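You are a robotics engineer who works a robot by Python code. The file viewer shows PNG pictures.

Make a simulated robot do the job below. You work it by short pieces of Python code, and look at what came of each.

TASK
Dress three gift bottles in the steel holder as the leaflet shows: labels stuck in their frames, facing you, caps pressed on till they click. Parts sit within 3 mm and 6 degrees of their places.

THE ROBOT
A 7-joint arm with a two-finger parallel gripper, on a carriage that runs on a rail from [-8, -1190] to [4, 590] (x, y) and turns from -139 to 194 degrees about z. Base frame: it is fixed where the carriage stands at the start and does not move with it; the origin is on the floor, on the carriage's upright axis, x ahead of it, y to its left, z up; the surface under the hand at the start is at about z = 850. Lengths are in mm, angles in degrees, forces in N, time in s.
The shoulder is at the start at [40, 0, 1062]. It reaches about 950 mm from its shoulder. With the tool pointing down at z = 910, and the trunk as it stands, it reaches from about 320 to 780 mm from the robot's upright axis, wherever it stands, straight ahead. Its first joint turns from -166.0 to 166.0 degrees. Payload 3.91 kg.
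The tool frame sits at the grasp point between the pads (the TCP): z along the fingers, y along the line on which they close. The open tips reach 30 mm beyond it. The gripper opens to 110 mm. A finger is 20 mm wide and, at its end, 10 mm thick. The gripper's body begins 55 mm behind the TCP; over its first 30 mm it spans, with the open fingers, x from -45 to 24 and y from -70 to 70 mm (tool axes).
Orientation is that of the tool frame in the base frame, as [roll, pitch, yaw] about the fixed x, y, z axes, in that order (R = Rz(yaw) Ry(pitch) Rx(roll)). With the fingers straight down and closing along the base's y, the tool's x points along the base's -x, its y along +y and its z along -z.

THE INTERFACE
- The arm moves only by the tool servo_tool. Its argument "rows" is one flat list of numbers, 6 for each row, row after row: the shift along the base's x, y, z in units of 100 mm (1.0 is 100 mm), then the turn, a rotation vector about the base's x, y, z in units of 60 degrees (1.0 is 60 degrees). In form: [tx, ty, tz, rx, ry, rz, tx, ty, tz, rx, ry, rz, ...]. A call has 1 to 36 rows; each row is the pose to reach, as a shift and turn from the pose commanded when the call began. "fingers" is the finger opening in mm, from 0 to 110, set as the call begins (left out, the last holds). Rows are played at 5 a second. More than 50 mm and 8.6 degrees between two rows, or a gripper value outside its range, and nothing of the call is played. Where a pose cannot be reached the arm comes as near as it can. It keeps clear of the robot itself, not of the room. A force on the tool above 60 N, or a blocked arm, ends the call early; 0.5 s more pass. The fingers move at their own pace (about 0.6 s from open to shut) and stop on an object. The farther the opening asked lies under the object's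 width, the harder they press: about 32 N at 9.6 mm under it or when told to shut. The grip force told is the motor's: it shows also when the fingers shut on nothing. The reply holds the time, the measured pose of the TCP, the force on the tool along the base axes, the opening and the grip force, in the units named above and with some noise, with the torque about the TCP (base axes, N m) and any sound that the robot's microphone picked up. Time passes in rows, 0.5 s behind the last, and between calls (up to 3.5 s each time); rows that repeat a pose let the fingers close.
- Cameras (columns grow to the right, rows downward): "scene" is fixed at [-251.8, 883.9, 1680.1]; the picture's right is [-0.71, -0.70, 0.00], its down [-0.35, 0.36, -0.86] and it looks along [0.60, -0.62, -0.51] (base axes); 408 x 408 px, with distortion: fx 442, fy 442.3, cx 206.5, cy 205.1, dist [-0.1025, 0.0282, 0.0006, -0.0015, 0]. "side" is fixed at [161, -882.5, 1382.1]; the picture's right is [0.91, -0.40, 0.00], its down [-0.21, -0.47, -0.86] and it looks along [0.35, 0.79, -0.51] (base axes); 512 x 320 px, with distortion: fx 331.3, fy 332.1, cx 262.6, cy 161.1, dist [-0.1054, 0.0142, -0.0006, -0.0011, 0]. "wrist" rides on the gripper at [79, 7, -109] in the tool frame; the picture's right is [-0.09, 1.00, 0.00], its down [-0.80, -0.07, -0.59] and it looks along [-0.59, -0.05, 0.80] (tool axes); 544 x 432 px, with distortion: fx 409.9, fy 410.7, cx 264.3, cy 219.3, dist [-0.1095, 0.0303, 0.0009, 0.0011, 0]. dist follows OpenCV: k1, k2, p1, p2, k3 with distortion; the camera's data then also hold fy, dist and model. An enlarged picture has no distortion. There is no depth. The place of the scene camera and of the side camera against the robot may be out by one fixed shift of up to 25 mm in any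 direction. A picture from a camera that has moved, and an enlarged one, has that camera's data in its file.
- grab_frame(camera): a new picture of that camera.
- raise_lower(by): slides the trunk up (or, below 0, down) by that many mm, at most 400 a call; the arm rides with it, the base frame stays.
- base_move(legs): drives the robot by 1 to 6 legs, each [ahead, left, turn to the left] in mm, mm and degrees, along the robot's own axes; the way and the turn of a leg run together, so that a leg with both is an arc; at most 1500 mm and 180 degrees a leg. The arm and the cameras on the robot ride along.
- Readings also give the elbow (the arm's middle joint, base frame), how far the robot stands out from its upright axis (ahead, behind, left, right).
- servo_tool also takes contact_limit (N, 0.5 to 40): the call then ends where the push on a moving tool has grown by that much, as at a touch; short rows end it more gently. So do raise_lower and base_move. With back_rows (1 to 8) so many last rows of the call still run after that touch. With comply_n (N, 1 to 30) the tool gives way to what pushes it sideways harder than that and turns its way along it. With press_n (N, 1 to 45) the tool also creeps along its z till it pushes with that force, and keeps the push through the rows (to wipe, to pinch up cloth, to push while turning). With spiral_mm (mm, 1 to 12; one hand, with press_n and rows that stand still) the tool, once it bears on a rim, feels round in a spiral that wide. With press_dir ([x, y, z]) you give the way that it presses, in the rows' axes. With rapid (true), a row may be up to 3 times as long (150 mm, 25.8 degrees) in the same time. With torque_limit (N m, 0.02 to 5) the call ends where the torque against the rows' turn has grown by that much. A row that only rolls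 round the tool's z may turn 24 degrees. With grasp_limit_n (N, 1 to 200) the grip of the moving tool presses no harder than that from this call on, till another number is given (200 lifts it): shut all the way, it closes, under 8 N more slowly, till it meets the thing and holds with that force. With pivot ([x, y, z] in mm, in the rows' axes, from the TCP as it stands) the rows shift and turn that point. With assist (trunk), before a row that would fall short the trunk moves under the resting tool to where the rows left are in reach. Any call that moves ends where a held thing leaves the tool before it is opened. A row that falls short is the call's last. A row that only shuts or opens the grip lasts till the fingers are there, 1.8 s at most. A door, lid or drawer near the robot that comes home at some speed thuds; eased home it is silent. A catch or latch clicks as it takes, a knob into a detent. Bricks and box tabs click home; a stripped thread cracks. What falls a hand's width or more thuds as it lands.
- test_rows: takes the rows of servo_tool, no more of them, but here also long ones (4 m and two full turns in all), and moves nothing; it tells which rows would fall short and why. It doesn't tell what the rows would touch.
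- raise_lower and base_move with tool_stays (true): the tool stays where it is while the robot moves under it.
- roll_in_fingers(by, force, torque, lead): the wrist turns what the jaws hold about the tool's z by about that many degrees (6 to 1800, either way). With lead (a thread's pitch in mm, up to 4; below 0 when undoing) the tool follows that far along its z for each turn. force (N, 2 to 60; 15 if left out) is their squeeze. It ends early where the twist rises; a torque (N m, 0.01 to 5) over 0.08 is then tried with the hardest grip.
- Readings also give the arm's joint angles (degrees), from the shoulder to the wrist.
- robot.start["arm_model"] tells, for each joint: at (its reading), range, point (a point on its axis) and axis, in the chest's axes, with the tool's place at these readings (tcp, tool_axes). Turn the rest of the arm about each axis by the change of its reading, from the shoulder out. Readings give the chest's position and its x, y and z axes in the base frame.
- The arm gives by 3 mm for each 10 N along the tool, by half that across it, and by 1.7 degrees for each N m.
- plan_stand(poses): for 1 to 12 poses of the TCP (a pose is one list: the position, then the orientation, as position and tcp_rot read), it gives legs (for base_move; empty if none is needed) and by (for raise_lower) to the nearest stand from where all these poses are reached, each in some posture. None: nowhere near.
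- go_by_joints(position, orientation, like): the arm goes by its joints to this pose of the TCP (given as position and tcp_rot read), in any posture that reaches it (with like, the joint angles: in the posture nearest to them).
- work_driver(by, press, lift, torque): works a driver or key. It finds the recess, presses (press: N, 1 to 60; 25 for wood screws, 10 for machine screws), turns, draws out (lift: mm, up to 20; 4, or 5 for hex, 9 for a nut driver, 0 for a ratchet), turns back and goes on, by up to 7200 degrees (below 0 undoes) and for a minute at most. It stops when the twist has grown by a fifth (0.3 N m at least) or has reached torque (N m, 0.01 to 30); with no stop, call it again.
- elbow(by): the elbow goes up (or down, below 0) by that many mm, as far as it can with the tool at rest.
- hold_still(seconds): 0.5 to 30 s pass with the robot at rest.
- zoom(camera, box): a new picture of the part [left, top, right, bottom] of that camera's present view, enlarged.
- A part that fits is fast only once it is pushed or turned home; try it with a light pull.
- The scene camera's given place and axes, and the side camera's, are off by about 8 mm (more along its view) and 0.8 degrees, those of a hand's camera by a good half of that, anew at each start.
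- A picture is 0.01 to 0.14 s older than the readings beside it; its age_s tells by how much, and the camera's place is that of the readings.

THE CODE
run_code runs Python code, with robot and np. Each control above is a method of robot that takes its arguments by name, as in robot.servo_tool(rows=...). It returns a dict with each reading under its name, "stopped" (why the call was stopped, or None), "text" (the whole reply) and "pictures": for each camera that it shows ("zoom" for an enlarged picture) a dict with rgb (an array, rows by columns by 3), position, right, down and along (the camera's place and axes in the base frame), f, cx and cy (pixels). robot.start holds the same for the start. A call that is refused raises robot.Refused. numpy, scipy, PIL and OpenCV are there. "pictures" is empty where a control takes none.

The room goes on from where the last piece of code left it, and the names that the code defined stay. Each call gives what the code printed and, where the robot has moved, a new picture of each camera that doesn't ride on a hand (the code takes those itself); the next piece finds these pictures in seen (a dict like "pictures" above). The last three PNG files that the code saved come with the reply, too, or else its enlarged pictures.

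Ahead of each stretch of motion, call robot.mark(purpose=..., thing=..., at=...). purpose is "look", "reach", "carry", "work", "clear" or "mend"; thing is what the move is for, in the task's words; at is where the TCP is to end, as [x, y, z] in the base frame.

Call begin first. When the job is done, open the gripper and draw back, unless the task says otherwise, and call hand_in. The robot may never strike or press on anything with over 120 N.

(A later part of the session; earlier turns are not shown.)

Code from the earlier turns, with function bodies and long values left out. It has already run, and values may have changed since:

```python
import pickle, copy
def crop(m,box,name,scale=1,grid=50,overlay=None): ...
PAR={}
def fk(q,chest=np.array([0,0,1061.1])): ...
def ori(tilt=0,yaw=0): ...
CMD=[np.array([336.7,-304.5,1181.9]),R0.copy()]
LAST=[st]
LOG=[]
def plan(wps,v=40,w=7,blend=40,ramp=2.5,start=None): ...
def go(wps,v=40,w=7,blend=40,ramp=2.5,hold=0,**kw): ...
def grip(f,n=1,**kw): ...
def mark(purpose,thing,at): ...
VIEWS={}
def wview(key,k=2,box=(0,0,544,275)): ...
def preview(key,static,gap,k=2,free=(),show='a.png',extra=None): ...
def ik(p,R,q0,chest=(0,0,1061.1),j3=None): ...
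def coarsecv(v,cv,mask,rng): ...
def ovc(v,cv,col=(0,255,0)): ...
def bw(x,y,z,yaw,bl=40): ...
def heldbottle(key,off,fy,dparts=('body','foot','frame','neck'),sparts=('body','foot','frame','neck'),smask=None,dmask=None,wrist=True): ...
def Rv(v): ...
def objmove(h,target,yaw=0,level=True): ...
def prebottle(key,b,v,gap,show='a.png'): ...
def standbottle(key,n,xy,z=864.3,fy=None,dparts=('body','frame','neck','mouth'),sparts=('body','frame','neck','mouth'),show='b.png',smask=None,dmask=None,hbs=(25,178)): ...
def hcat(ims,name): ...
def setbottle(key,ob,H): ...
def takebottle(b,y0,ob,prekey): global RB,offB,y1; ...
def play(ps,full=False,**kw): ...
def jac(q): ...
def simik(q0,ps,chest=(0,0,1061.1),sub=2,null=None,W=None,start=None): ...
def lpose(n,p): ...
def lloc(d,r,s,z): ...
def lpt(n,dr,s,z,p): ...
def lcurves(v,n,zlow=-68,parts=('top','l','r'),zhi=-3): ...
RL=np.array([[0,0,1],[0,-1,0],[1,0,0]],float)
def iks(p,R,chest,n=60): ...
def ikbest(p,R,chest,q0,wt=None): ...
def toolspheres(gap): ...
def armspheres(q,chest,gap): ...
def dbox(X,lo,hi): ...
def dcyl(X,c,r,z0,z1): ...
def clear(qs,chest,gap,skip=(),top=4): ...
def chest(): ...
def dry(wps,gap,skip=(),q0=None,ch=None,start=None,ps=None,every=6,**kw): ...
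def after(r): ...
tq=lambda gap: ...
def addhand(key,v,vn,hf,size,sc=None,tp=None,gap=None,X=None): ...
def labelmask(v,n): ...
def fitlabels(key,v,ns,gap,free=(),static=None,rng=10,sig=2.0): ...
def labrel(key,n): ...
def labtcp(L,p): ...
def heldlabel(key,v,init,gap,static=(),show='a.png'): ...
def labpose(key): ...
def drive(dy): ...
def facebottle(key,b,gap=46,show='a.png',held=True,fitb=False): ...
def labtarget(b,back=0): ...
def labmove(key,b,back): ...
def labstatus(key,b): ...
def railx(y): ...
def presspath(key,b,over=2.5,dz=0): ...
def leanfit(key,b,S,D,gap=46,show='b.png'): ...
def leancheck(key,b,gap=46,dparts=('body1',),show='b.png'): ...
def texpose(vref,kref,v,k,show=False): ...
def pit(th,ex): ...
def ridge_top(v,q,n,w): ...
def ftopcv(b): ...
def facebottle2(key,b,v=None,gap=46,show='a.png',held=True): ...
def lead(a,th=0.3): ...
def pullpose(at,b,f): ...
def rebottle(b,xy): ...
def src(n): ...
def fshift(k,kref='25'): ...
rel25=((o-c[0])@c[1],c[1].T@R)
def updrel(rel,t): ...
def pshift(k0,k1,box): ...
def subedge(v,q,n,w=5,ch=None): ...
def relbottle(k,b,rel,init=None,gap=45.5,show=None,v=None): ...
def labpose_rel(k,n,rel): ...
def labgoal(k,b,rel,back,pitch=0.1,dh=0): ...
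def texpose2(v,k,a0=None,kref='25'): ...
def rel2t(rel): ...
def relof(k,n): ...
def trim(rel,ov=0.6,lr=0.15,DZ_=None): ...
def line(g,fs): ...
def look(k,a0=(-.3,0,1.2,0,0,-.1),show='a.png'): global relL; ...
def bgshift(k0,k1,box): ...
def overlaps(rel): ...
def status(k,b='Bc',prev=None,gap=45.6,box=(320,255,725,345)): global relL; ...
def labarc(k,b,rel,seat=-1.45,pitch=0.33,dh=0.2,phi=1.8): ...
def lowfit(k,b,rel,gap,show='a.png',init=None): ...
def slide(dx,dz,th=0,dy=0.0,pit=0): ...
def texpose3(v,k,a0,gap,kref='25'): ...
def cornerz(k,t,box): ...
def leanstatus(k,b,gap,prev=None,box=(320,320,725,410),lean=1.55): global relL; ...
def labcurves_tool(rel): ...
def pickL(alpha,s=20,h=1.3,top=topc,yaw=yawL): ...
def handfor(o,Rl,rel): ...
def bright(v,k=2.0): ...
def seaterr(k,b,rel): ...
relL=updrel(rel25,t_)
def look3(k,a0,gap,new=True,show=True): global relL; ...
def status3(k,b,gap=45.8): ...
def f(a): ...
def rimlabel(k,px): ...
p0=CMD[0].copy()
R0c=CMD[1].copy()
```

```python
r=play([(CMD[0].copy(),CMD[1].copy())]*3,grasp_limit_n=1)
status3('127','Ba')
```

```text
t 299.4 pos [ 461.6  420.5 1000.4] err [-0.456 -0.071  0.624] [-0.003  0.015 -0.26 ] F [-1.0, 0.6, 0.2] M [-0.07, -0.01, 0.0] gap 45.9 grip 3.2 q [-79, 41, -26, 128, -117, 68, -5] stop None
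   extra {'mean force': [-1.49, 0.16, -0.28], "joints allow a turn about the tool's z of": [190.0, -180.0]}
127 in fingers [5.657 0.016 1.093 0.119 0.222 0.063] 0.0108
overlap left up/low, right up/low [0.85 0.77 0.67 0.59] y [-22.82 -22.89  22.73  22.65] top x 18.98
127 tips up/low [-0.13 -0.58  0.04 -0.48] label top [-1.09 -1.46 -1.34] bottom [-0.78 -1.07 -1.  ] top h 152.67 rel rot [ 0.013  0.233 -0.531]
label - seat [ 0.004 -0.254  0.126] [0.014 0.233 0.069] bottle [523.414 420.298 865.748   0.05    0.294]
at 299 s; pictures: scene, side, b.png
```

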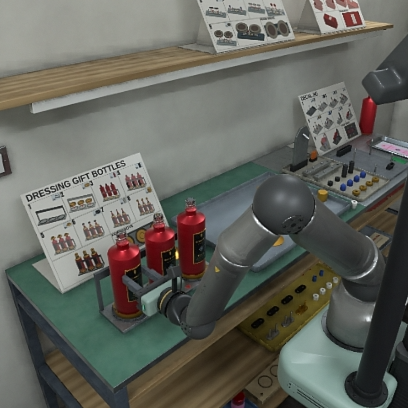

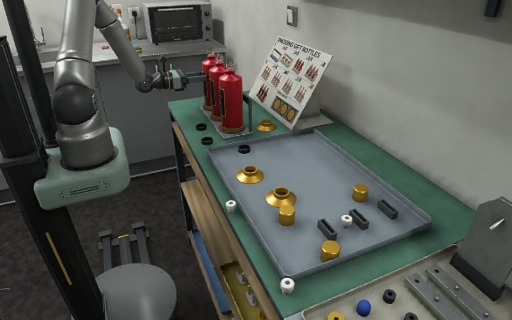

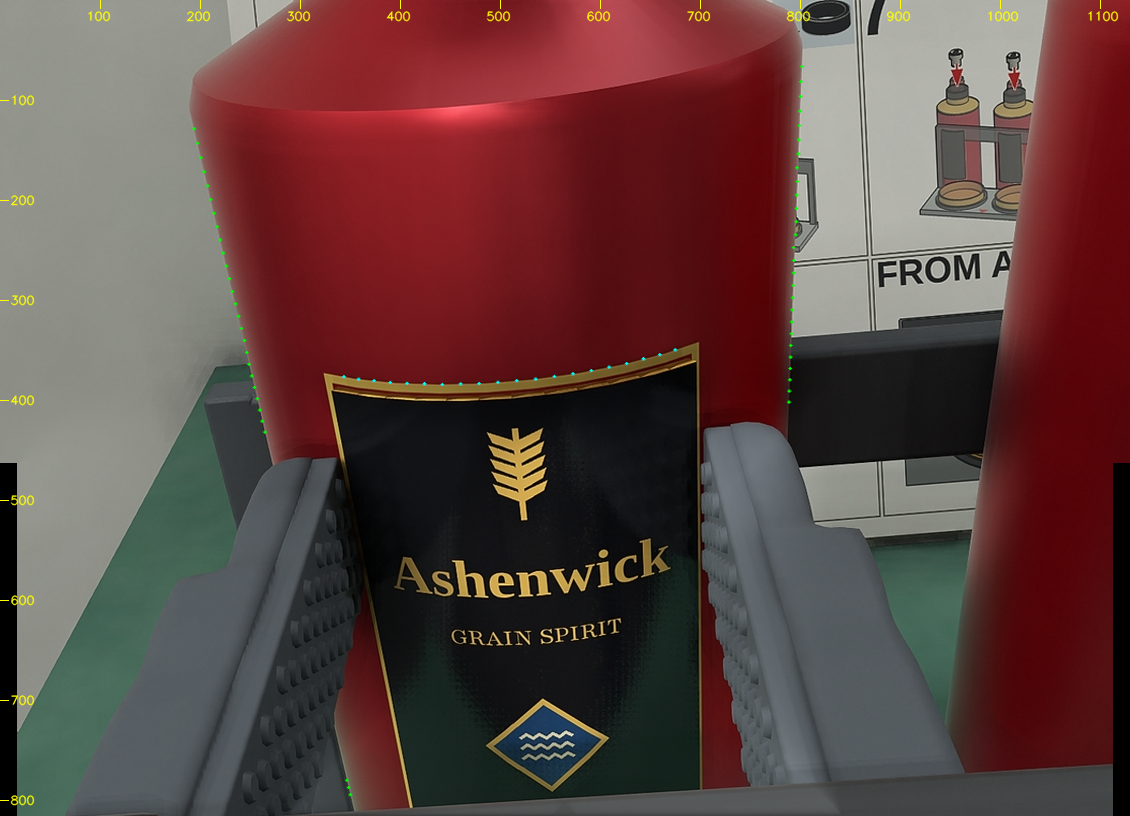

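```python
q=np.array(LAST[0]['joint angles']); J=jac(q); Jp=np.linalg.pinv(J)
M=np.degrees(Jp[:,:3]/1000); print('deg per mm (x,y,z)\n',M); print('deg per deg\n',Jp[:,3:])
print('tip mm per 0.1 deg\n',(J[:3]+np.cross(J[3:].T,[0.03,0,0]).T).T*1000*np.radians(0.1))
print('slope for dq2=0',-M[1,0]/M[1,2])
# history: label-seat against the command
for k,cm in [('118',(455.65,421.81,999.18)),('122',(456.56,421.62,999.78)),('123',(457.76,421.17,999.78)),('124',(457.76,420.82,999.78))]:
    print(k,[bgshift('118',k,(880,60,1010,270))])
```

```text
deg per mm (x,y,z)
 [[ 0.097 -0.034 -0.027]
 [ 0.046  0.04  -0.158]
 [-0.042  0.036 -0.039]
 [-0.101 -0.149  0.028]
 [-0.1    0.117 -0.006]
 [-0.076 -0.032 -0.039]
 [ 0.003 -0.131 -0.126]]
deg per deg
 [[ 0.126  0.126  0.111]
 [-0.057 -0.633 -0.147]
 [ 0.141  0.111 -0.128]
 [ 0.01   0.094  0.542]
 [-0.043  0.022 -1.488]
 [ 0.059 -0.991  0.039]
 [ 0.953 -0.592  0.865]]
tip mm per 0.1 deg
 [[ 0.555 -0.792  0.   ]
 [-0.021 -0.108 -0.697]
 [-0.49   0.611 -0.44 ]
 [-0.259 -0.661 -0.408]
 [-0.009 -0.378 -0.031]
 [ 0.004 -0.034  0.409]
 [-0.    -0.001  0.001]]
slope for dq2=0 0.2886801551205708
118 [[0.0, 0.0]]
122 [[1.17, 2.13]]
123 [[2.78, 3.21]]
124 [[0.55, 2.64]]
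at 299 s; pictures: none, as the robot has not moved
```

```python
p0=CMD[0].copy(); R0c=CMD[1].copy(); U=np.array([1,0,0.29]); seat=np.array([461.6,420.85,999.3])
mark('mend','label',seat)
ps=[(p0+[-2,0,0],R0c),(p0+[-10,0,-1],R0c),(seat-26*U,R0c),(seat-37*U,R0c),(seat-33*U,R0c),(seat-20*U,R0c),(seat-9*U,R0c),(seat-4.2*U,R0c),(seat-2.6*U,R0c)]
r=play(ps,grasp_limit_n=2)
status3('128','Ba')
```

```text
t 301.5 pos [459.2 419.6 998.9] err [ 0.2   -1.25   0.354] [ 0.02   0.021 -0.36 ] F [-0.2, 0.2, -0.2] M [0.02, 0.01, -0.01] gap 45.9 grip 3.3 q [-78, 41, -26, 128, -117, 68, -5] stop None
   extra {"joints allow a turn about the tool's z of": [190.0, -180.0]}
128 in fingers [5.645 0.026 1.075 0.136 0.303 0.065] 0.0107
overlap left up/low, right up/low [0.88 0.77 0.69 0.58] y [-22.81 -22.88  22.74  22.66] top x 18.97
128 tips up/low [ 1.56 -0.3   1.74 -0.18] label top [ 0.62 -0.23 -1.01] bottom [ 0.86  0.11 -0.67] top h 151.66 rel rot [ 0.05   0.207 -0.584]
label - seat [-1.22  -1.472 -0.871] [0.051 0.207 0.016] bottle [522.347 421.159 865.392   0.011   0.261]
at 302 s; pictures: scene, side, b.png
```

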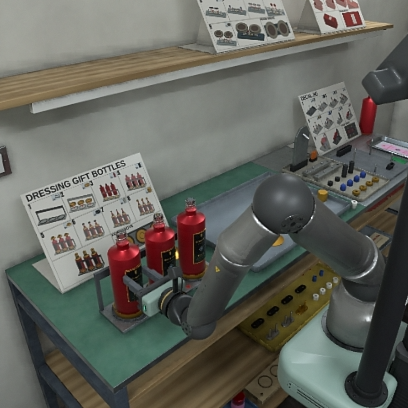

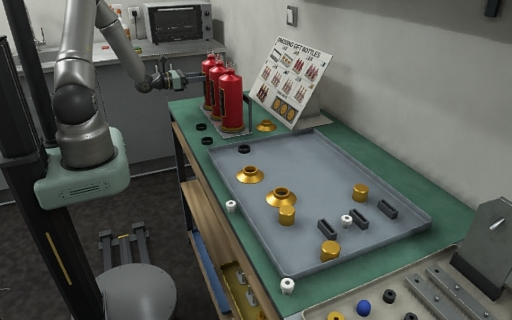

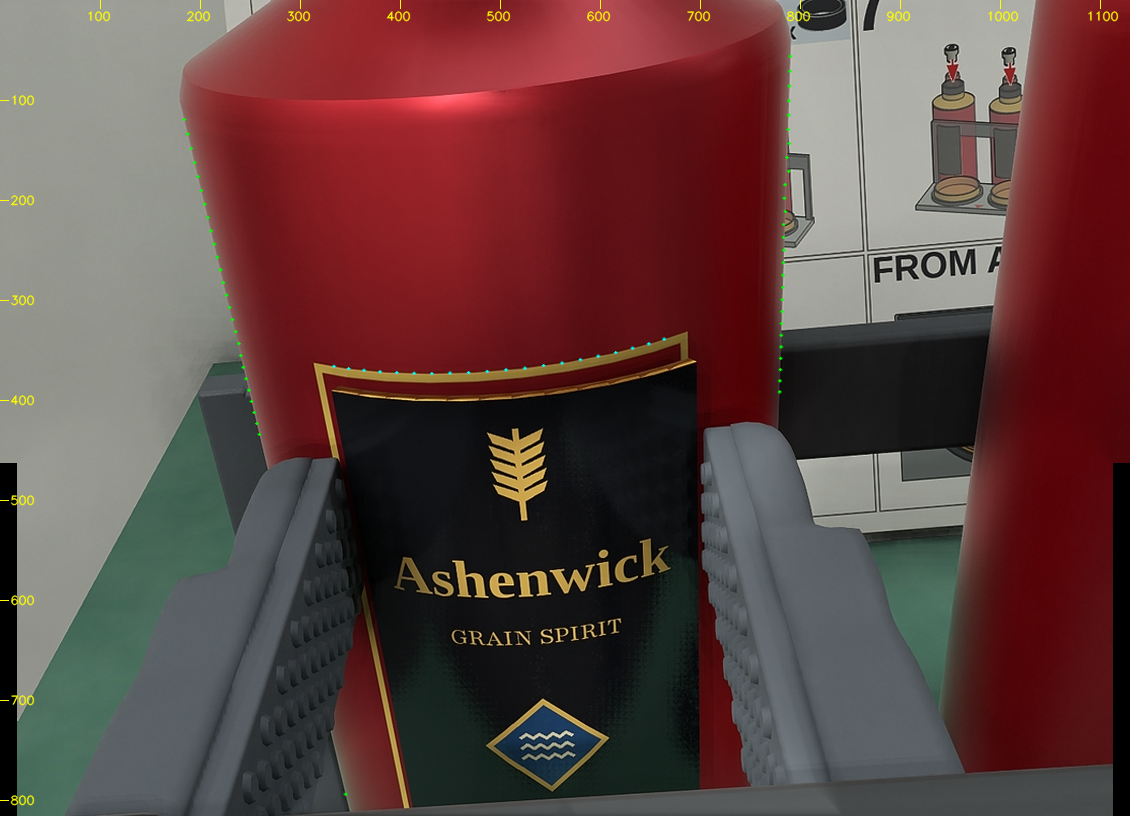

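```python
p0=CMD[0].copy(); R0c=CMD[1].copy()
r=play([(p0+[-0.3,0.8,0.1],R0c)]*2)
status3('129','Ba'); print(r['joint angles'],LOG[-2][1]['joint angles'])
```

```text
t 302.0 pos [459.  419.5 998.9] err [ 0.3   -2.15   0.254] [ 0.011  0.019 -0.36 ] F [-0.6, -0.2, 0.1] M [-0.01, 0.0, -0.02] gap 45.9 grip 3.4 q [-78, 41, -26, 128, -117, 68, -5] stop None
   extra {"joints allow a turn about the tool's z of": [190.0, -180.0]}
129 in fingers [5.648 0.024 1.069 0.134 0.304 0.063] 0.0109
overlap left up/low, right up/low [0.88 0.77 0.69 0.58] y [-22.81 -22.88  22.74  22.66] top x 18.97
129 tips up/low [ 1.76 -0.26  1.94 -0.15] label top [ 0.82 -0.08 -0.97] bottom [ 1.07  0.25 -0.65] top h 151.66 rel rot [ 0.037  0.202 -0.596]
label - seat [-1.365 -1.616 -0.877] [0.038 0.202 0.004] bottle [522.252 421.665 865.464   0.013   0.256]
[-78.5, 40.9, -25.6, 127.9, -116.9, 68.2, -4.8] [-78.5, 40.8, -25.6, 127.9, -117.0, 68.1, -4.8]
at 302 s; pictures: scene, side, b.png
```

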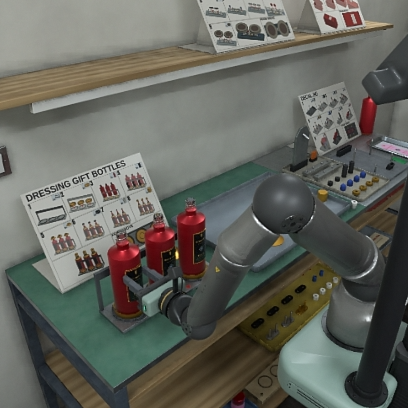

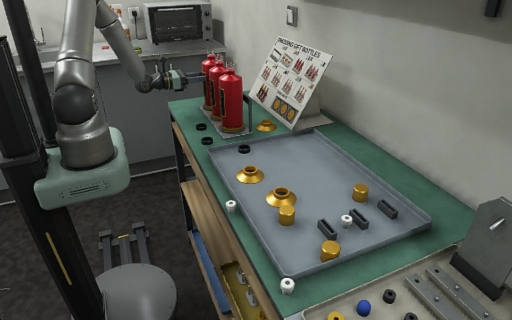

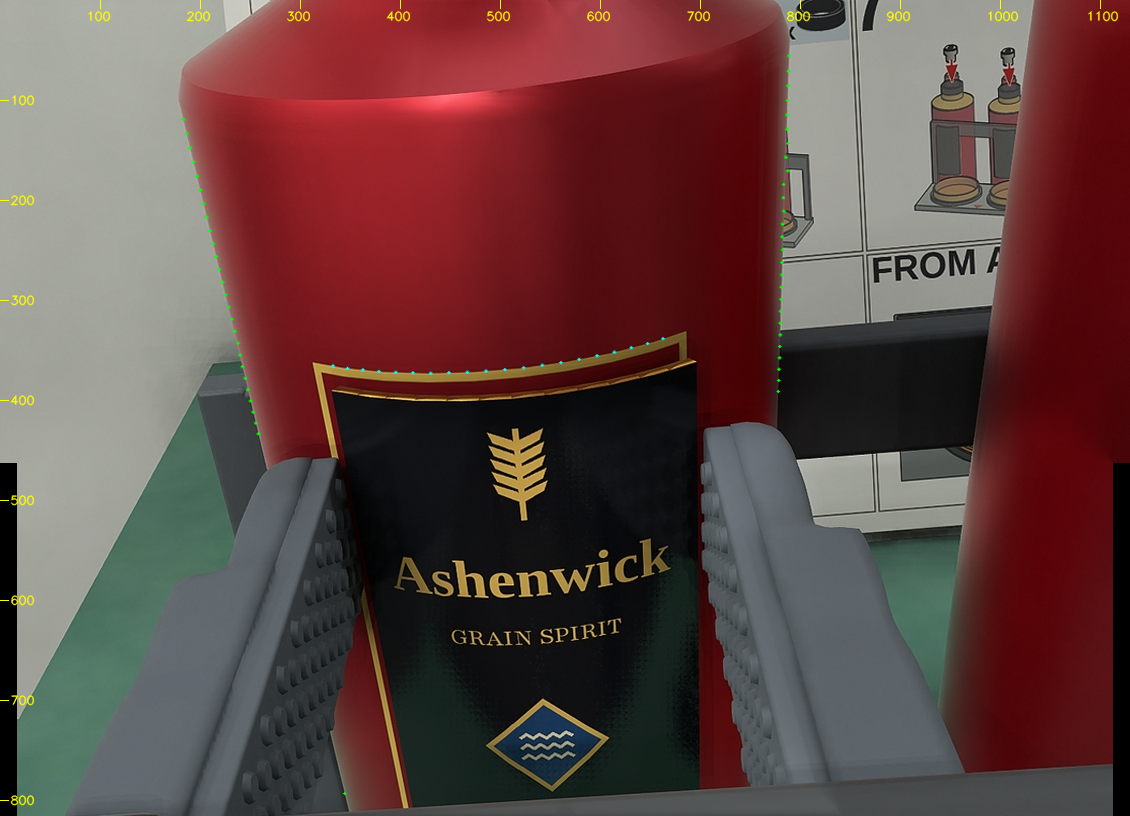

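```python
p0=CMD[0].copy(); R0c=CMD[1].copy()
r=play([(p0+[-0.1,0.55,0.1],R0c)]*2)
status3('130','Ba'); print(r['joint angles'],CMD[0])
```

```text
t 302.5 pos [459.7 419.7 999.1] err [ 1.1   -2.5    0.354] [ 0.049 -0.075 -0.26 ] F [-1.1, -0.4, -0.1] M [0.01, -0.01, -0.03] gap 45.9 grip 3.7 q [-79, 41, -26, 128, -117, 68, -5] stop None
   extra {"joints allow a turn about the tool's z of": [190.0, -180.0]}
130 in fingers [5.645 0.022 1.074 0.14  0.304 0.064] 0.011
overlap left up/low, right up/low [0.88 0.77 0.69 0.58] y [-22.81 -22.89  22.73  22.66] top x 18.97
130 tips up/low [2.04 0.74 2.22 0.86] label top [1.11 0.68 0.03] bottom [1.34 1.02 0.37] top h 152.67 rel rot [ 0.06   0.206 -0.58 ]
label - seat [-2.137 -0.985  0.137] [0.061 0.205 0.02 ] bottle [523.24  421.454 864.511  -0.001   0.203]
[-78.7, 40.7, -25.6, 127.9, -116.8, 68.2, -5.1] [458.6   422.2   998.746]
at 303 s; pictures: scene, side, b.png
```

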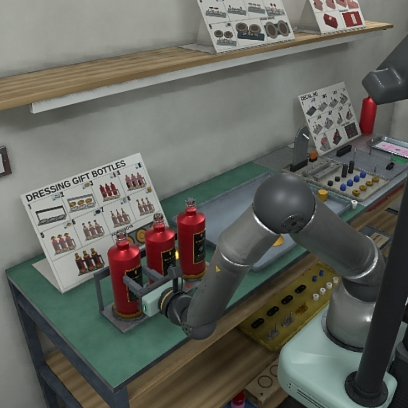

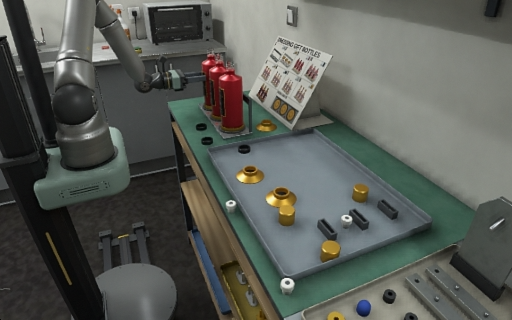

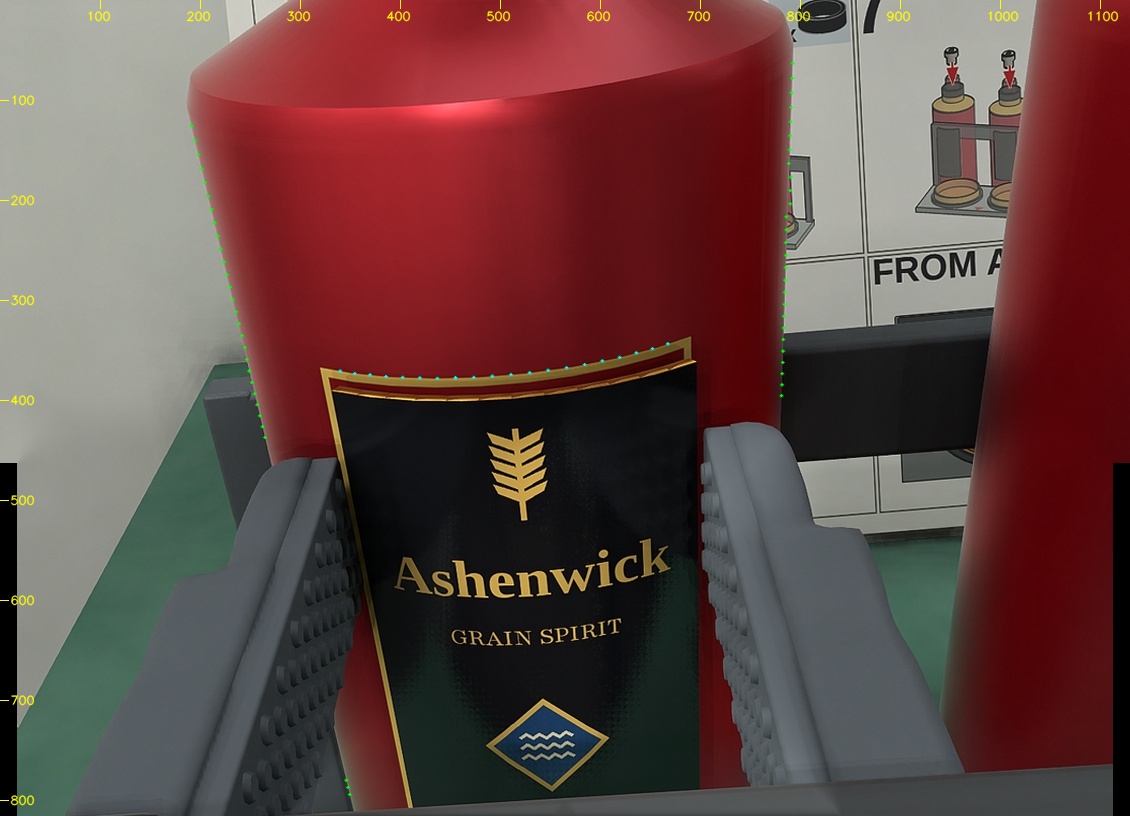

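```python
p0=CMD[0].copy(); R0c=CMD[1].copy()
r=play([(p0+0.6*U+[0,-0.1,0],R0c),(p0+1.1*U+[0,-0.2,-0.1],R0c)])
status3('131','Ba'); print(r['joint angles'],CMD[0])
```

```text
t 303.4 pos [460.  419.8 999.3] err [ 0.3   -2.2    0.335] [ 0.007  0.018 -0.16 ] F [0.3, 0.4, -0.4] M [-0.01, 0.02, -0.02] gap 45.9 grip 3.4 q [-78, 41, -26, 128, -117, 68, -5] stop None
   extra {"joints allow a turn about the tool's z of": [190.0, -180.0]}
131 in fingers [5.643 0.023 1.077 0.138 0.304 0.063] 0.0105
overlap left up/low, right up/low [0.88 0.77 0.68 0.58] y [-22.81 -22.88  22.73  22.66] top x 18.96
131 tips up/low [ 0.83 -0.06  1.02  0.06] label top [-0.12 -0.55 -0.8 ] bottom [ 0.18 -0.15 -0.44] top h 151.79 rel rot [ 0.028  0.235 -0.485]
label - seat [-0.918 -0.667 -0.744] [0.03  0.235 0.115] bottle [522.579 421.135 865.463   0.003   0.257]
[-78.5, 40.9, -25.6, 127.7, -116.9, 68.1, -5.0] [459.7   422.    998.965]
at 303 s; pictures: scene, side, b.png
```

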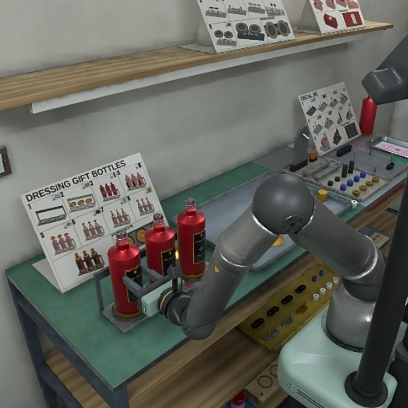

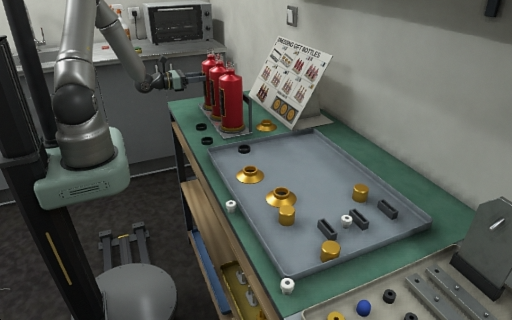

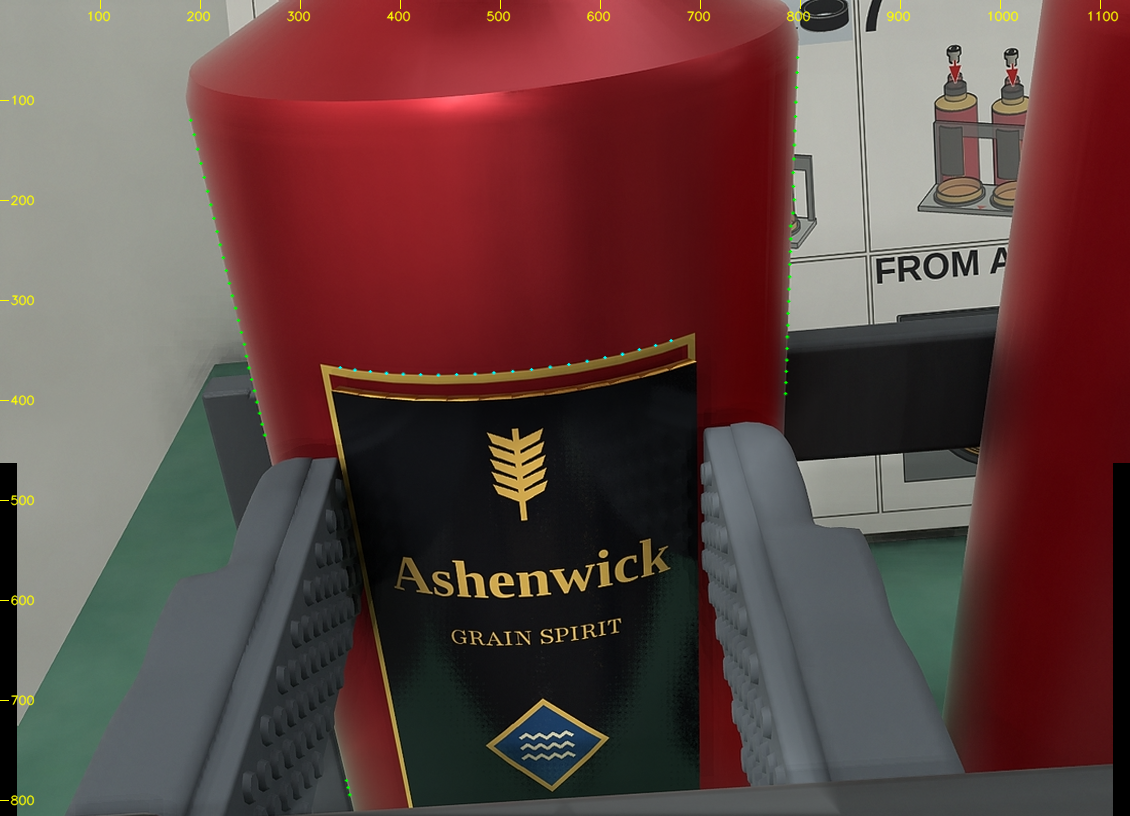

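```python
p0=CMD[0].copy(); R0c=CMD[1].copy()
r=play([(p0+[0.25,0.8,0.3],R0c)]*2)
status3('132','Ba'); print(r['joint angles'],CMD[0])
```

```text
t 303.8 pos [460.7 421.2 999.1] err [ 0.75  -1.6   -0.165] [ 0.008  0.018 -0.46 ] F [0.2, 0.3, 0.2] M [0.0, 0.01, 0.0] gap 45.9 grip 2.7 q [-78, 41, -26, 128, -117, 68, -5] stop None
   extra {"joints allow a turn about the tool's z of": [190.0, -180.0]}
132 in fingers [5.641 0.022 1.081 0.146 0.303 0.064] 0.0104
overlap left up/low, right up/low [0.88 0.77 0.68 0.57] y [-22.81 -22.89  22.73  22.66] top x 18.96
132 tips up/low [-0.09 -0.18  0.09 -0.06] label top [-1.03 -1.18 -0.92] bottom [-0.77 -0.81 -0.58] top h 151.8 rel rot [ 0.045  0.218 -0.689]
label - seat [-0.285  0.155 -0.74 ] [ 0.046  0.217 -0.089] bottle [522.442 421.031 865.55   -0.017   0.237]
[-78.5, 40.9, -25.5, 127.5, -116.8, 68.0, -5.1] [459.95  422.8   999.265]
at 304 s; pictures: scene, side, b.png
```

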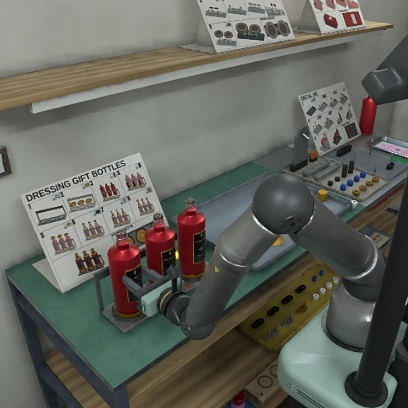

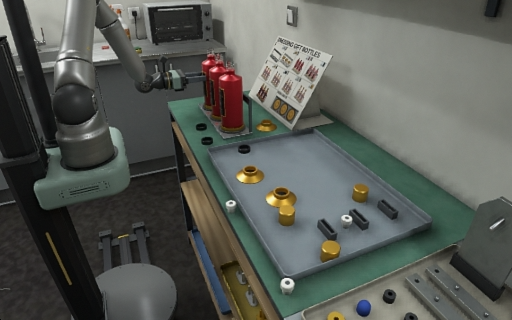

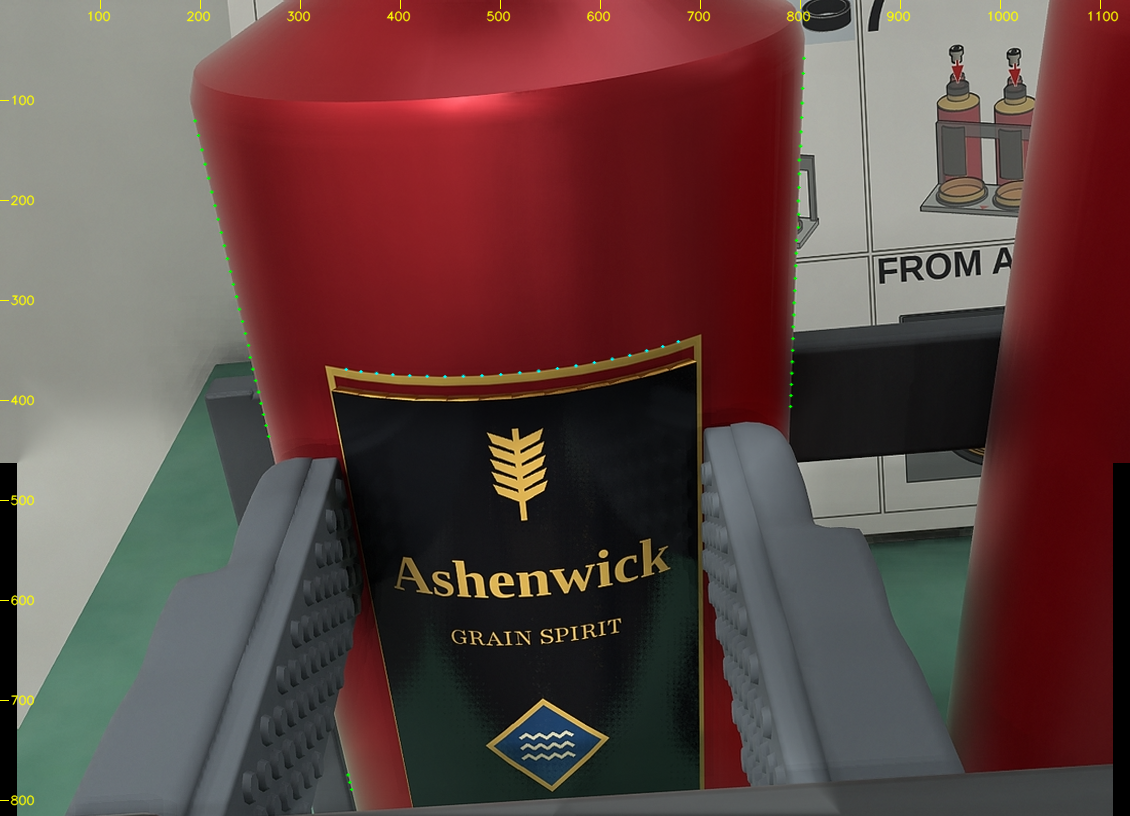

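```python
p0=CMD[0].copy(); R0c=CMD[1].copy()
mark('work','label',p0+[0.9,0,0.2])
r=play([(p0+[0.9,0,0.2],R0c)]*5)
status3('133','Ba'); print(r['joint angles'],CMD[0])
```

```text
t 304.9 pos [461.1 421.7 999.2] err [ 0.25  -1.1   -0.265] [-0.004  0.015 -0.26 ] F [-1.1, -1.4, 0.0] M [0.0, -0.02, -0.04] gap 45.9 grip 3.3 q [-78, 41, -26, 127, -117, 68, -5] stop None
   extra {'mean force': [-0.92, -0.69, 0.2], "joints allow a turn about the tool's z of": [190.0, -180.0]}
133 in fingers [5.638 0.042 1.08  0.129 0.251 0.055] 0.0107
overlap left up/low, right up/low [0.87 0.78 0.68 0.59] y [-22.79 -22.86  22.75  22.68] top x 18.96
133 tips up/low [-0.59 -0.2  -0.43 -0.11] label top [-1.51 -1.49 -0.97] bottom [-1.31 -1.18 -0.66] top h 151.84 rel rot [ 0.053  0.182 -0.561]
label - seat [ 0.036  0.459 -0.702] [0.054 0.182 0.038] bottle [522.565 420.995 865.833  -0.076   0.307]
[-78.5, 41.0, -25.5, 127.4, -116.8, 68.0, -5.2] [460.85  422.8   999.465]
at 305 s; pictures: scene, side, b.png
```

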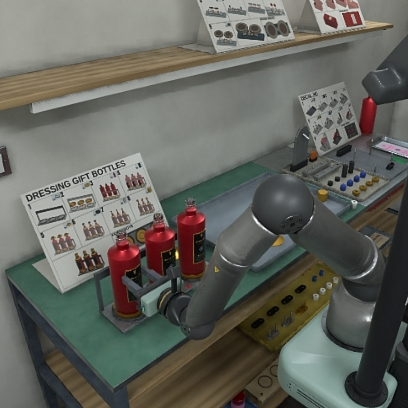

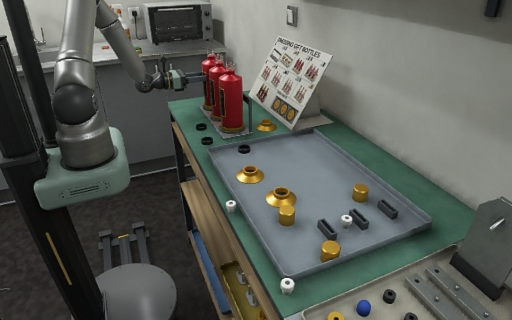

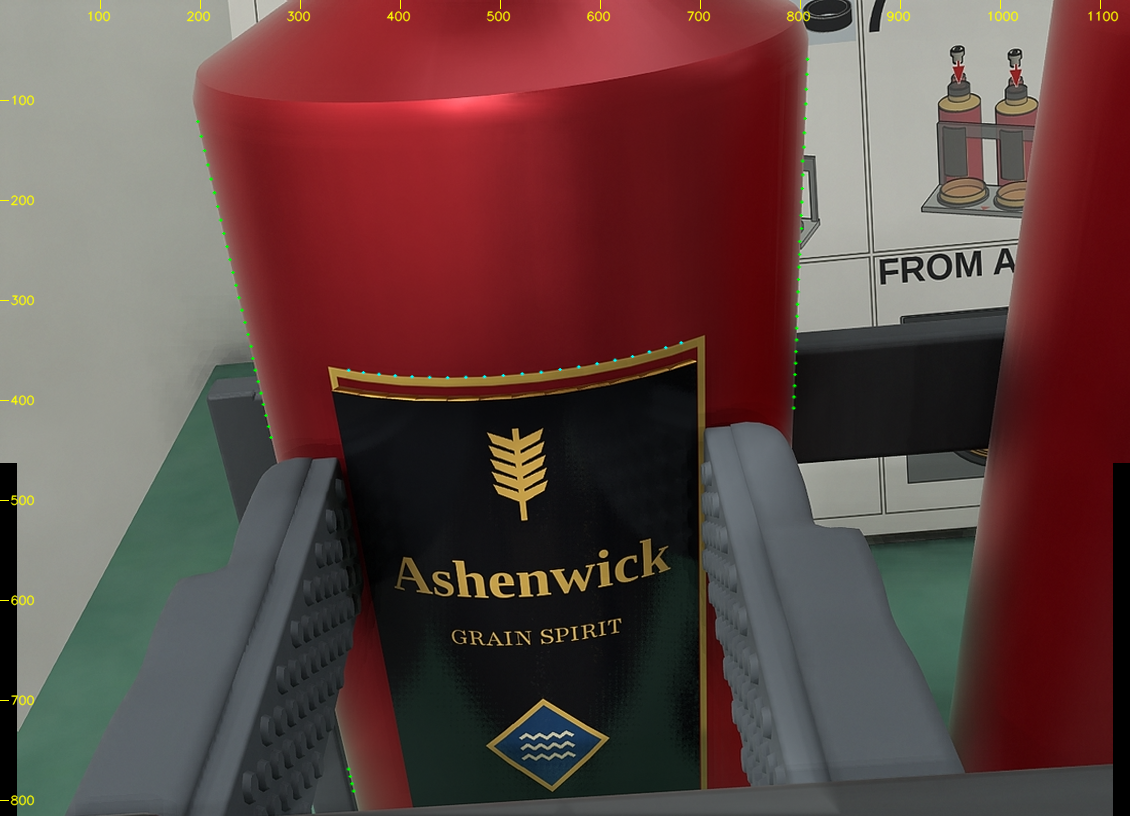

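```python
mark('clear','label',CMD[0]+[-40,0,0])
r=grip(54,2)
v=wview('134',3,(95,0,450,260)); crop(v,[0,0,3000,3000],'a.png',1,100)
```

```text
t 305.9 pos [462.4 420.7 998.7] err [ 1.55  -2.1   -0.765] [-0.018  0.011  0.14 ] F [0.5, -0.4, -0.4] M [0.02, -0.01, -0.01] gap 53.9 grip 0.1 q [-78, 41, -26, 128, -118, 68, -5] stop None
   extra {'mean force': [-0.31, -0.14, 0.18], "joints allow a turn about the tool's z of": [190.0, -180.0]}
at 306 s; pictures: scene, side, a.png
```

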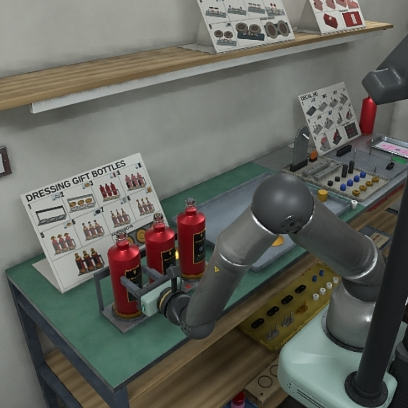

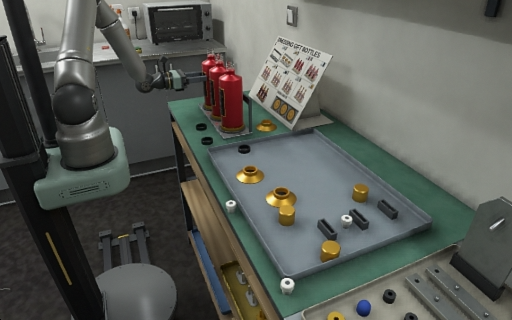

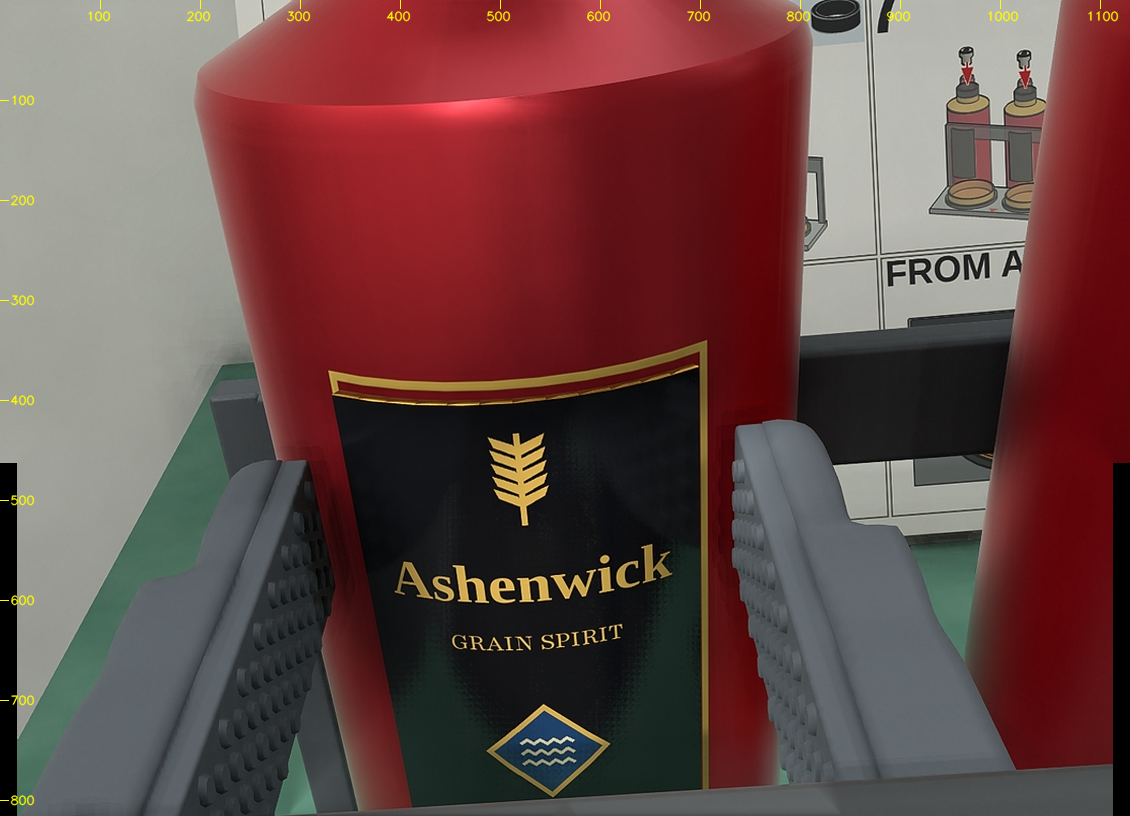

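```python
np.set_printoptions(precision=2)
t2,e2=texpose3(VIEWS['W134'],'134',rel2t(relL),54); r134=updrel(rel25,t2); n=relbottle('134','Ba',r134,gap=54); seaterr('134','Ba',r134)
for k in PAR:
    if k[:2] in('x_','xy') and k[2:3] in 'KRPCH' or k[:1]=='d' and len(k)<=3 or k in('zs',): print(k,PAR[k])
```

```text
134 tips up/low [0.81 1.71 0.98 1.79] label top [-1.46 -1.43 -0.91] bottom [-1.27 -1.14 -0.63] top h 151.86 rel rot [ 0.05  0.17 -0.52]
label - seat [-0.03  0.44 -0.68] [0.05 0.17 0.08] bottle [522.14 420.77 865.66   0.     0.29]
zs [850.42 854.32 861.99 862.58]
dP [ 4.9  26.48 12.52 24.97 15.44  8.69]
dC [17.98 33.93 19.75 32.67]
dK [20.47 16.87 22.25 11.28 39.97  1.34]
dR [20.4  16.31 12.26]
dO [43.7  41.51 16.97]
dH [49.34 44.61  5.52]
dB [ 38.8  185.3   15.   211.    11.32 240.96  36.6   14.   196.  ]
dF [ 39.9   34.97  54.46 154.3 ]
dN [14.44]
dL [41.37 22.77  1.38 96.28]
at 306 s; pictures: none, as the robot has not moved
```

```python
q=np.array(LAST[0]['joint angles']); ch=chest().copy()
w1=[(np.array([415,421.5,1003.]),RL)]
qs=dry(w1,54,skip=('Ba',))
ch2=ch.copy(); ch2[1]-=122; ch2[0]-=1
qa=qs[-1]
for nm,xy in [('K1',PAR['K1'])]:
    pk=np.array([xy[0],xy[1],915.]); qb,e=ik(pk,ori(0,0),[-15,35,0,105,0,40,-15],ch2,j3=0); print(qb,e)
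    for s in np.linspace(0,1,11):
        qq=qa+(qb-qa)*s; p,R,pt=fk(qq,ch2); print(round(s,1),np.round(p),np.round(R[:,2],2),np.round(R[:,0],2),clear([qq],ch2,54,top=2))
# reach checks
for nm,p,yaw in [('Ba',[522,421,1175],25),('Ba',[522,421,1090],25),('C3',[687,-338,890],-20),('P2',[377,-516,890],-45),('P3',[587,-413,890],-30),('K3',[651,170,896],55)]:
    qb,e=ik(np.array(p,float),ori(0,yaw),[0,35,0,95,0,45,0],ch2,j3=0); print(nm,np.round(qb),round(e,2),clear([qb],ch2,50,top=3,skip=(nm,)))
```

```text
rows 4 maxerr 0.0 max dq [2. 1. 1. 2. 2. 2. 0.] margin 15.1
    [ -80   41  -25  128 -117   69   -5] [ 107  363 1329]
    [ -83   39  -23  132 -113   72   -5] [  86  359 1337]
  clear [('Bb', (49, 0, 'hand')), ('rail', (80, 0, 'hand')), ('bench', (101, 0, 'hand')), ('holder', (119, 0, 'hand'))]
[ 12.79  25.14  -0.   119.31   0.    35.54 -12.8 ] 6.111579428350832e-13
0.0 [ 414.  299. 1003.] [1. 0. 0.] [ 0. -0.  1.] [('Bb', (41, 0, 'hand')), ('Bc', (68, 0, 'hand'))]
0.1 [449. 221. 989.] [ 0.95 -0.3  -0.1 ] [ 0.07 -0.12  0.99] [('Bc', (16, 0, 'hand')), ('Bb', (28, 0, 'hand'))]
0.2 [463. 147. 972.] [ 0.81 -0.54 -0.23] [ 0.09 -0.27  0.96] [('Bc', (-7, 0, 'hand')), ('rail', (57, 0, 'hand'))]
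0.3 [462.  82. 954.] [ 0.61 -0.71 -0.37] [ 0.05 -0.42  0.9 ] [('Bc', (19, 0, 'hand')), ('trayL', (53, 0, 'hand'))]
0.4 [452.  31. 936.] [ 0.38 -0.78 -0.51] [-0.06 -0.57  0.82] [('Bc', (39, 0, 'hand')), ('trayL', (46, 0, 'hand'))]
0.5 [439.  -6. 919.] [ 0.16 -0.75 -0.64] [-0.23 -0.66  0.72] [('trayF', (21, 0, 'hand')), ('bench', (32, 0, 'hand'))]
0.6 [429. -32. 907.] [-0.02 -0.65 -0.76] [-0.43 -0.68  0.59] [('trayF', (4, 0, 'hand')), ('bench', (17, 0, 'hand'))]
0.7 [426. -51. 899.] [-0.13 -0.49 -0.86] [-0.64 -0.62  0.45] [('trayF', (-2, 0, 'hand')), ('bench', (8, 0, 'hand'))]
0.8 [432. -69. 897.] [-0.16 -0.3  -0.94] [-0.83 -0.48  0.3 ] [('K1', (-4, 0, 'hand')), ('bench', (8, 0, 'hand'))]
0.9 [446. -91. 903.] [-0.11 -0.13 -0.98] [-0.95 -0.26  0.14] [('K1', (-1, 0, 'hand')), ('bench', (15, 0, 'hand'))]
1.0 [ 465. -122.  915.] [-0.  0. -1.] [-1.  0. -0.] [('K1', (9, 0, 'hand')), ('bench', (31, 0, 'hand'))]
Ba [-43.  47.   0.  34.  -0.  98.  18.] 0.0 [('Bb', (79, 0, 'hand')), ('shelf', (113, 0, 'fore')), ('rail', (160, 0, 'hand'))]
Ba [-43.  45.   0.  53.  -0.  82.  18.] 0.0 [('Bb', (43, 0, 'hand')), ('rail', (77, 0, 'hand')), ('shelf', (125, 0, 'fore'))]
C3 [26. 67. -0. 41. -0. 71. -6.] 0.0 [('bench', (6, 0, 'hand')), ('stand3', (24, 0, 'hand')), ('stand2', (37, 0, 'hand'))]
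P2 [ 56.  46.  -0.  85.  -0.  49. -11.] 0.0 [('trayF', (-3, 0, 'hand')), ('bench', (6, 0, 'hand')), ('next', (27, 0, 'hand'))]
P3 [35. 57. -0. 63. -0. 60. -5.] 0.0 [('stand2', (3, 0, 'hand')), ('bench', (6, 0, 'hand')), ('stand1', (19, 0, 'hand'))]
K3 [-18.  52.   0.  72.  -0.  56. -37.] 0.0 [('bench', (12, 0, 'hand')), ('rail', (17, 0, 'hand')), ('postR', (17, 0, 'hand'))]
at 306 s; pictures: none, as the robot has not moved
```

```python
def jpath(qa,qb,ch,off,n=40):
    S=np.linspace(0,1,n); out=[]
    for s in S[1:]:
        p,R,_=fk(qa+(qb-qa)*s,ch); out.append((p+off(s),R,0))
    return out
def swing(qa,start,ch):
    pk=np.array([PAR['K1'][0],PAR['K1'][1],927.]); qb,e=ik(pk,ori(0,-12),[15,25,0,115,0,40,-5],ch,j3=0)
    pa,Ra,_=fk(qa,ch); d0=start[0]-pa
    off=lambda s:np.array([-60*np.sin(np.pi*min(s/0.6,1)),0,70*np.sin(np.pi*s)])+d0*(1-s)
    w=jpath(qa,qb,ch,off); w[-1]=(pk,ori(0,-12),0)
    return plan(w,v=42,w=8.0,ramp=2.5,start=start)
ch2=ch.copy(); ch2[1]-=97; st2=(w1[0][0]+[-1,-97,0],RL)
ps=swing(qa,st2,ch2); qs2=dry(None,54,q0=qa,ch=ch2,ps=ps,every=3)
```

```text
rows 28 maxerr 0.0 max dq [4. 2. 1. 3. 6. 2. 2.] margin 11.1
    [ -83   38  -23  132 -112   72   -5] [  86  259 1339]
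    [-80  33 -24 134 -96  69  -7] [  98  228 1364]
    [-75  26 -25 136 -81  66  -9] [ 110  188 1388]
    [-67  22 -28 135 -67  62 -11] [ 125  153 1403]
    [-58  21 -31 131 -53  58 -14] [ 147  130 1406]
    [-46  24 -32 124 -37  54 -19] [ 182  116 1398]
    [-36  25 -32 121 -21  51 -20] [ 205   93 1395]
    [-25  25 -31 120  -6  47 -20] [ 223   64 1393]
    [-14  26 -29 119  10  43 -20] [ 238   31 1389]
    [ -7  27 -28 118  19  40 -21] [ 243    8 1387]
    [ -7  27 -28 118  19  40 -21] [ 243    8 1387]
  clear [('K1', (20, 27, 'hand')), ('Bc', (23, 5, 'hand')), ('Bb', (26, 2, 'hand')), ('bench', (43, 27, 'hand'))]
at 306 s; pictures: none, as the robot has not moved
```

```python
r=go([(np.array([412,421.5,1003.]),RL)],v=24,ramp=1.5)
mark('reach','gold collar',[465,-121.6,897])
r=drive(-97)
ps=swing(np.array(r['joint angles']),copy.deepcopy(CMD),chest()); qs2=dry(None,54,ps=ps,every=9)
assert clear(qs2,chest(),54)[0][1][0]>=15
r=play(ps)
v=preview('135',{'K1':[0,1,2,3]},54,free=())
```

```text
t 307.1 pos [ 414.3  421.2 1003.4] err [ 2.3 -0.3  0.4] [-0.29  0.09 -0.2 ] F [0.9, 1.1, -0.7] M [-0.01, -0.04, -0.01] gap 53.9 grip 0.0 q [-84, 39, -24, 132, -112, 72, -5] stop None
   extra {"joints allow a turn about the tool's z of": [180.0, -170.0]}
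t 308.4 pos [ 412.6  327.  1002.3] err [ 0.26 -0.23 -0.4 ] [-0.05  0.04 -0.07] F [0.2, -0.7, -0.1] M [-0.02, 0.03, -0.01] gap 53.9 grip 0.1 q [-84, 39, -24, 132, -112, 72, -5] stop None
   base [-1.3, 2.6, 0.7] chest [1.1, 2.1, 1061.7]
rows 28 maxerr 0.0 max dq [4. 2. 1. 3. 6. 2. 2.] margin 11.2
    [ -84   38  -24  132 -111   72   -6] [  82  263 1338]
    [-68  22 -29 135 -66  63 -11] [ 122  157 1401]
    [-36  25 -33 121 -21  51 -20] [ 204   97 1394]
    [ -8  27 -29 118  20  40 -22] [ 243   11 1386]
    [ -8  27 -29 118  20  40 -22] [ 243   11 1386]
  clear [('K1', (20, 27, 'hand')), ('Bc', (26, 5, 'hand')), ('Bb', (27, 2, 'hand')), ('bench', (43, 27, 'hand'))]
t 314.9 pos [ 465.2 -120.1  926.7] err [ 0.2  1.5 -0.3] [-0.08  0.12 -0.2 ] F [-0.5, -0.1, 0.6] M [-0.01, 0.0, 0.02] gap 53.9 grip 0.0 q [-6, 27, -28, 118, 19, 40, -21] stop None
   extra {"joints allow a turn about the tool's z of": [230.0, -220.0]}
shift [-1. -3.] vis-read [ 0.48 -0.96  0.61] vis-cmd [0.69 0.53 0.31]
at 315 s; pictures: scene, side, a.png
```

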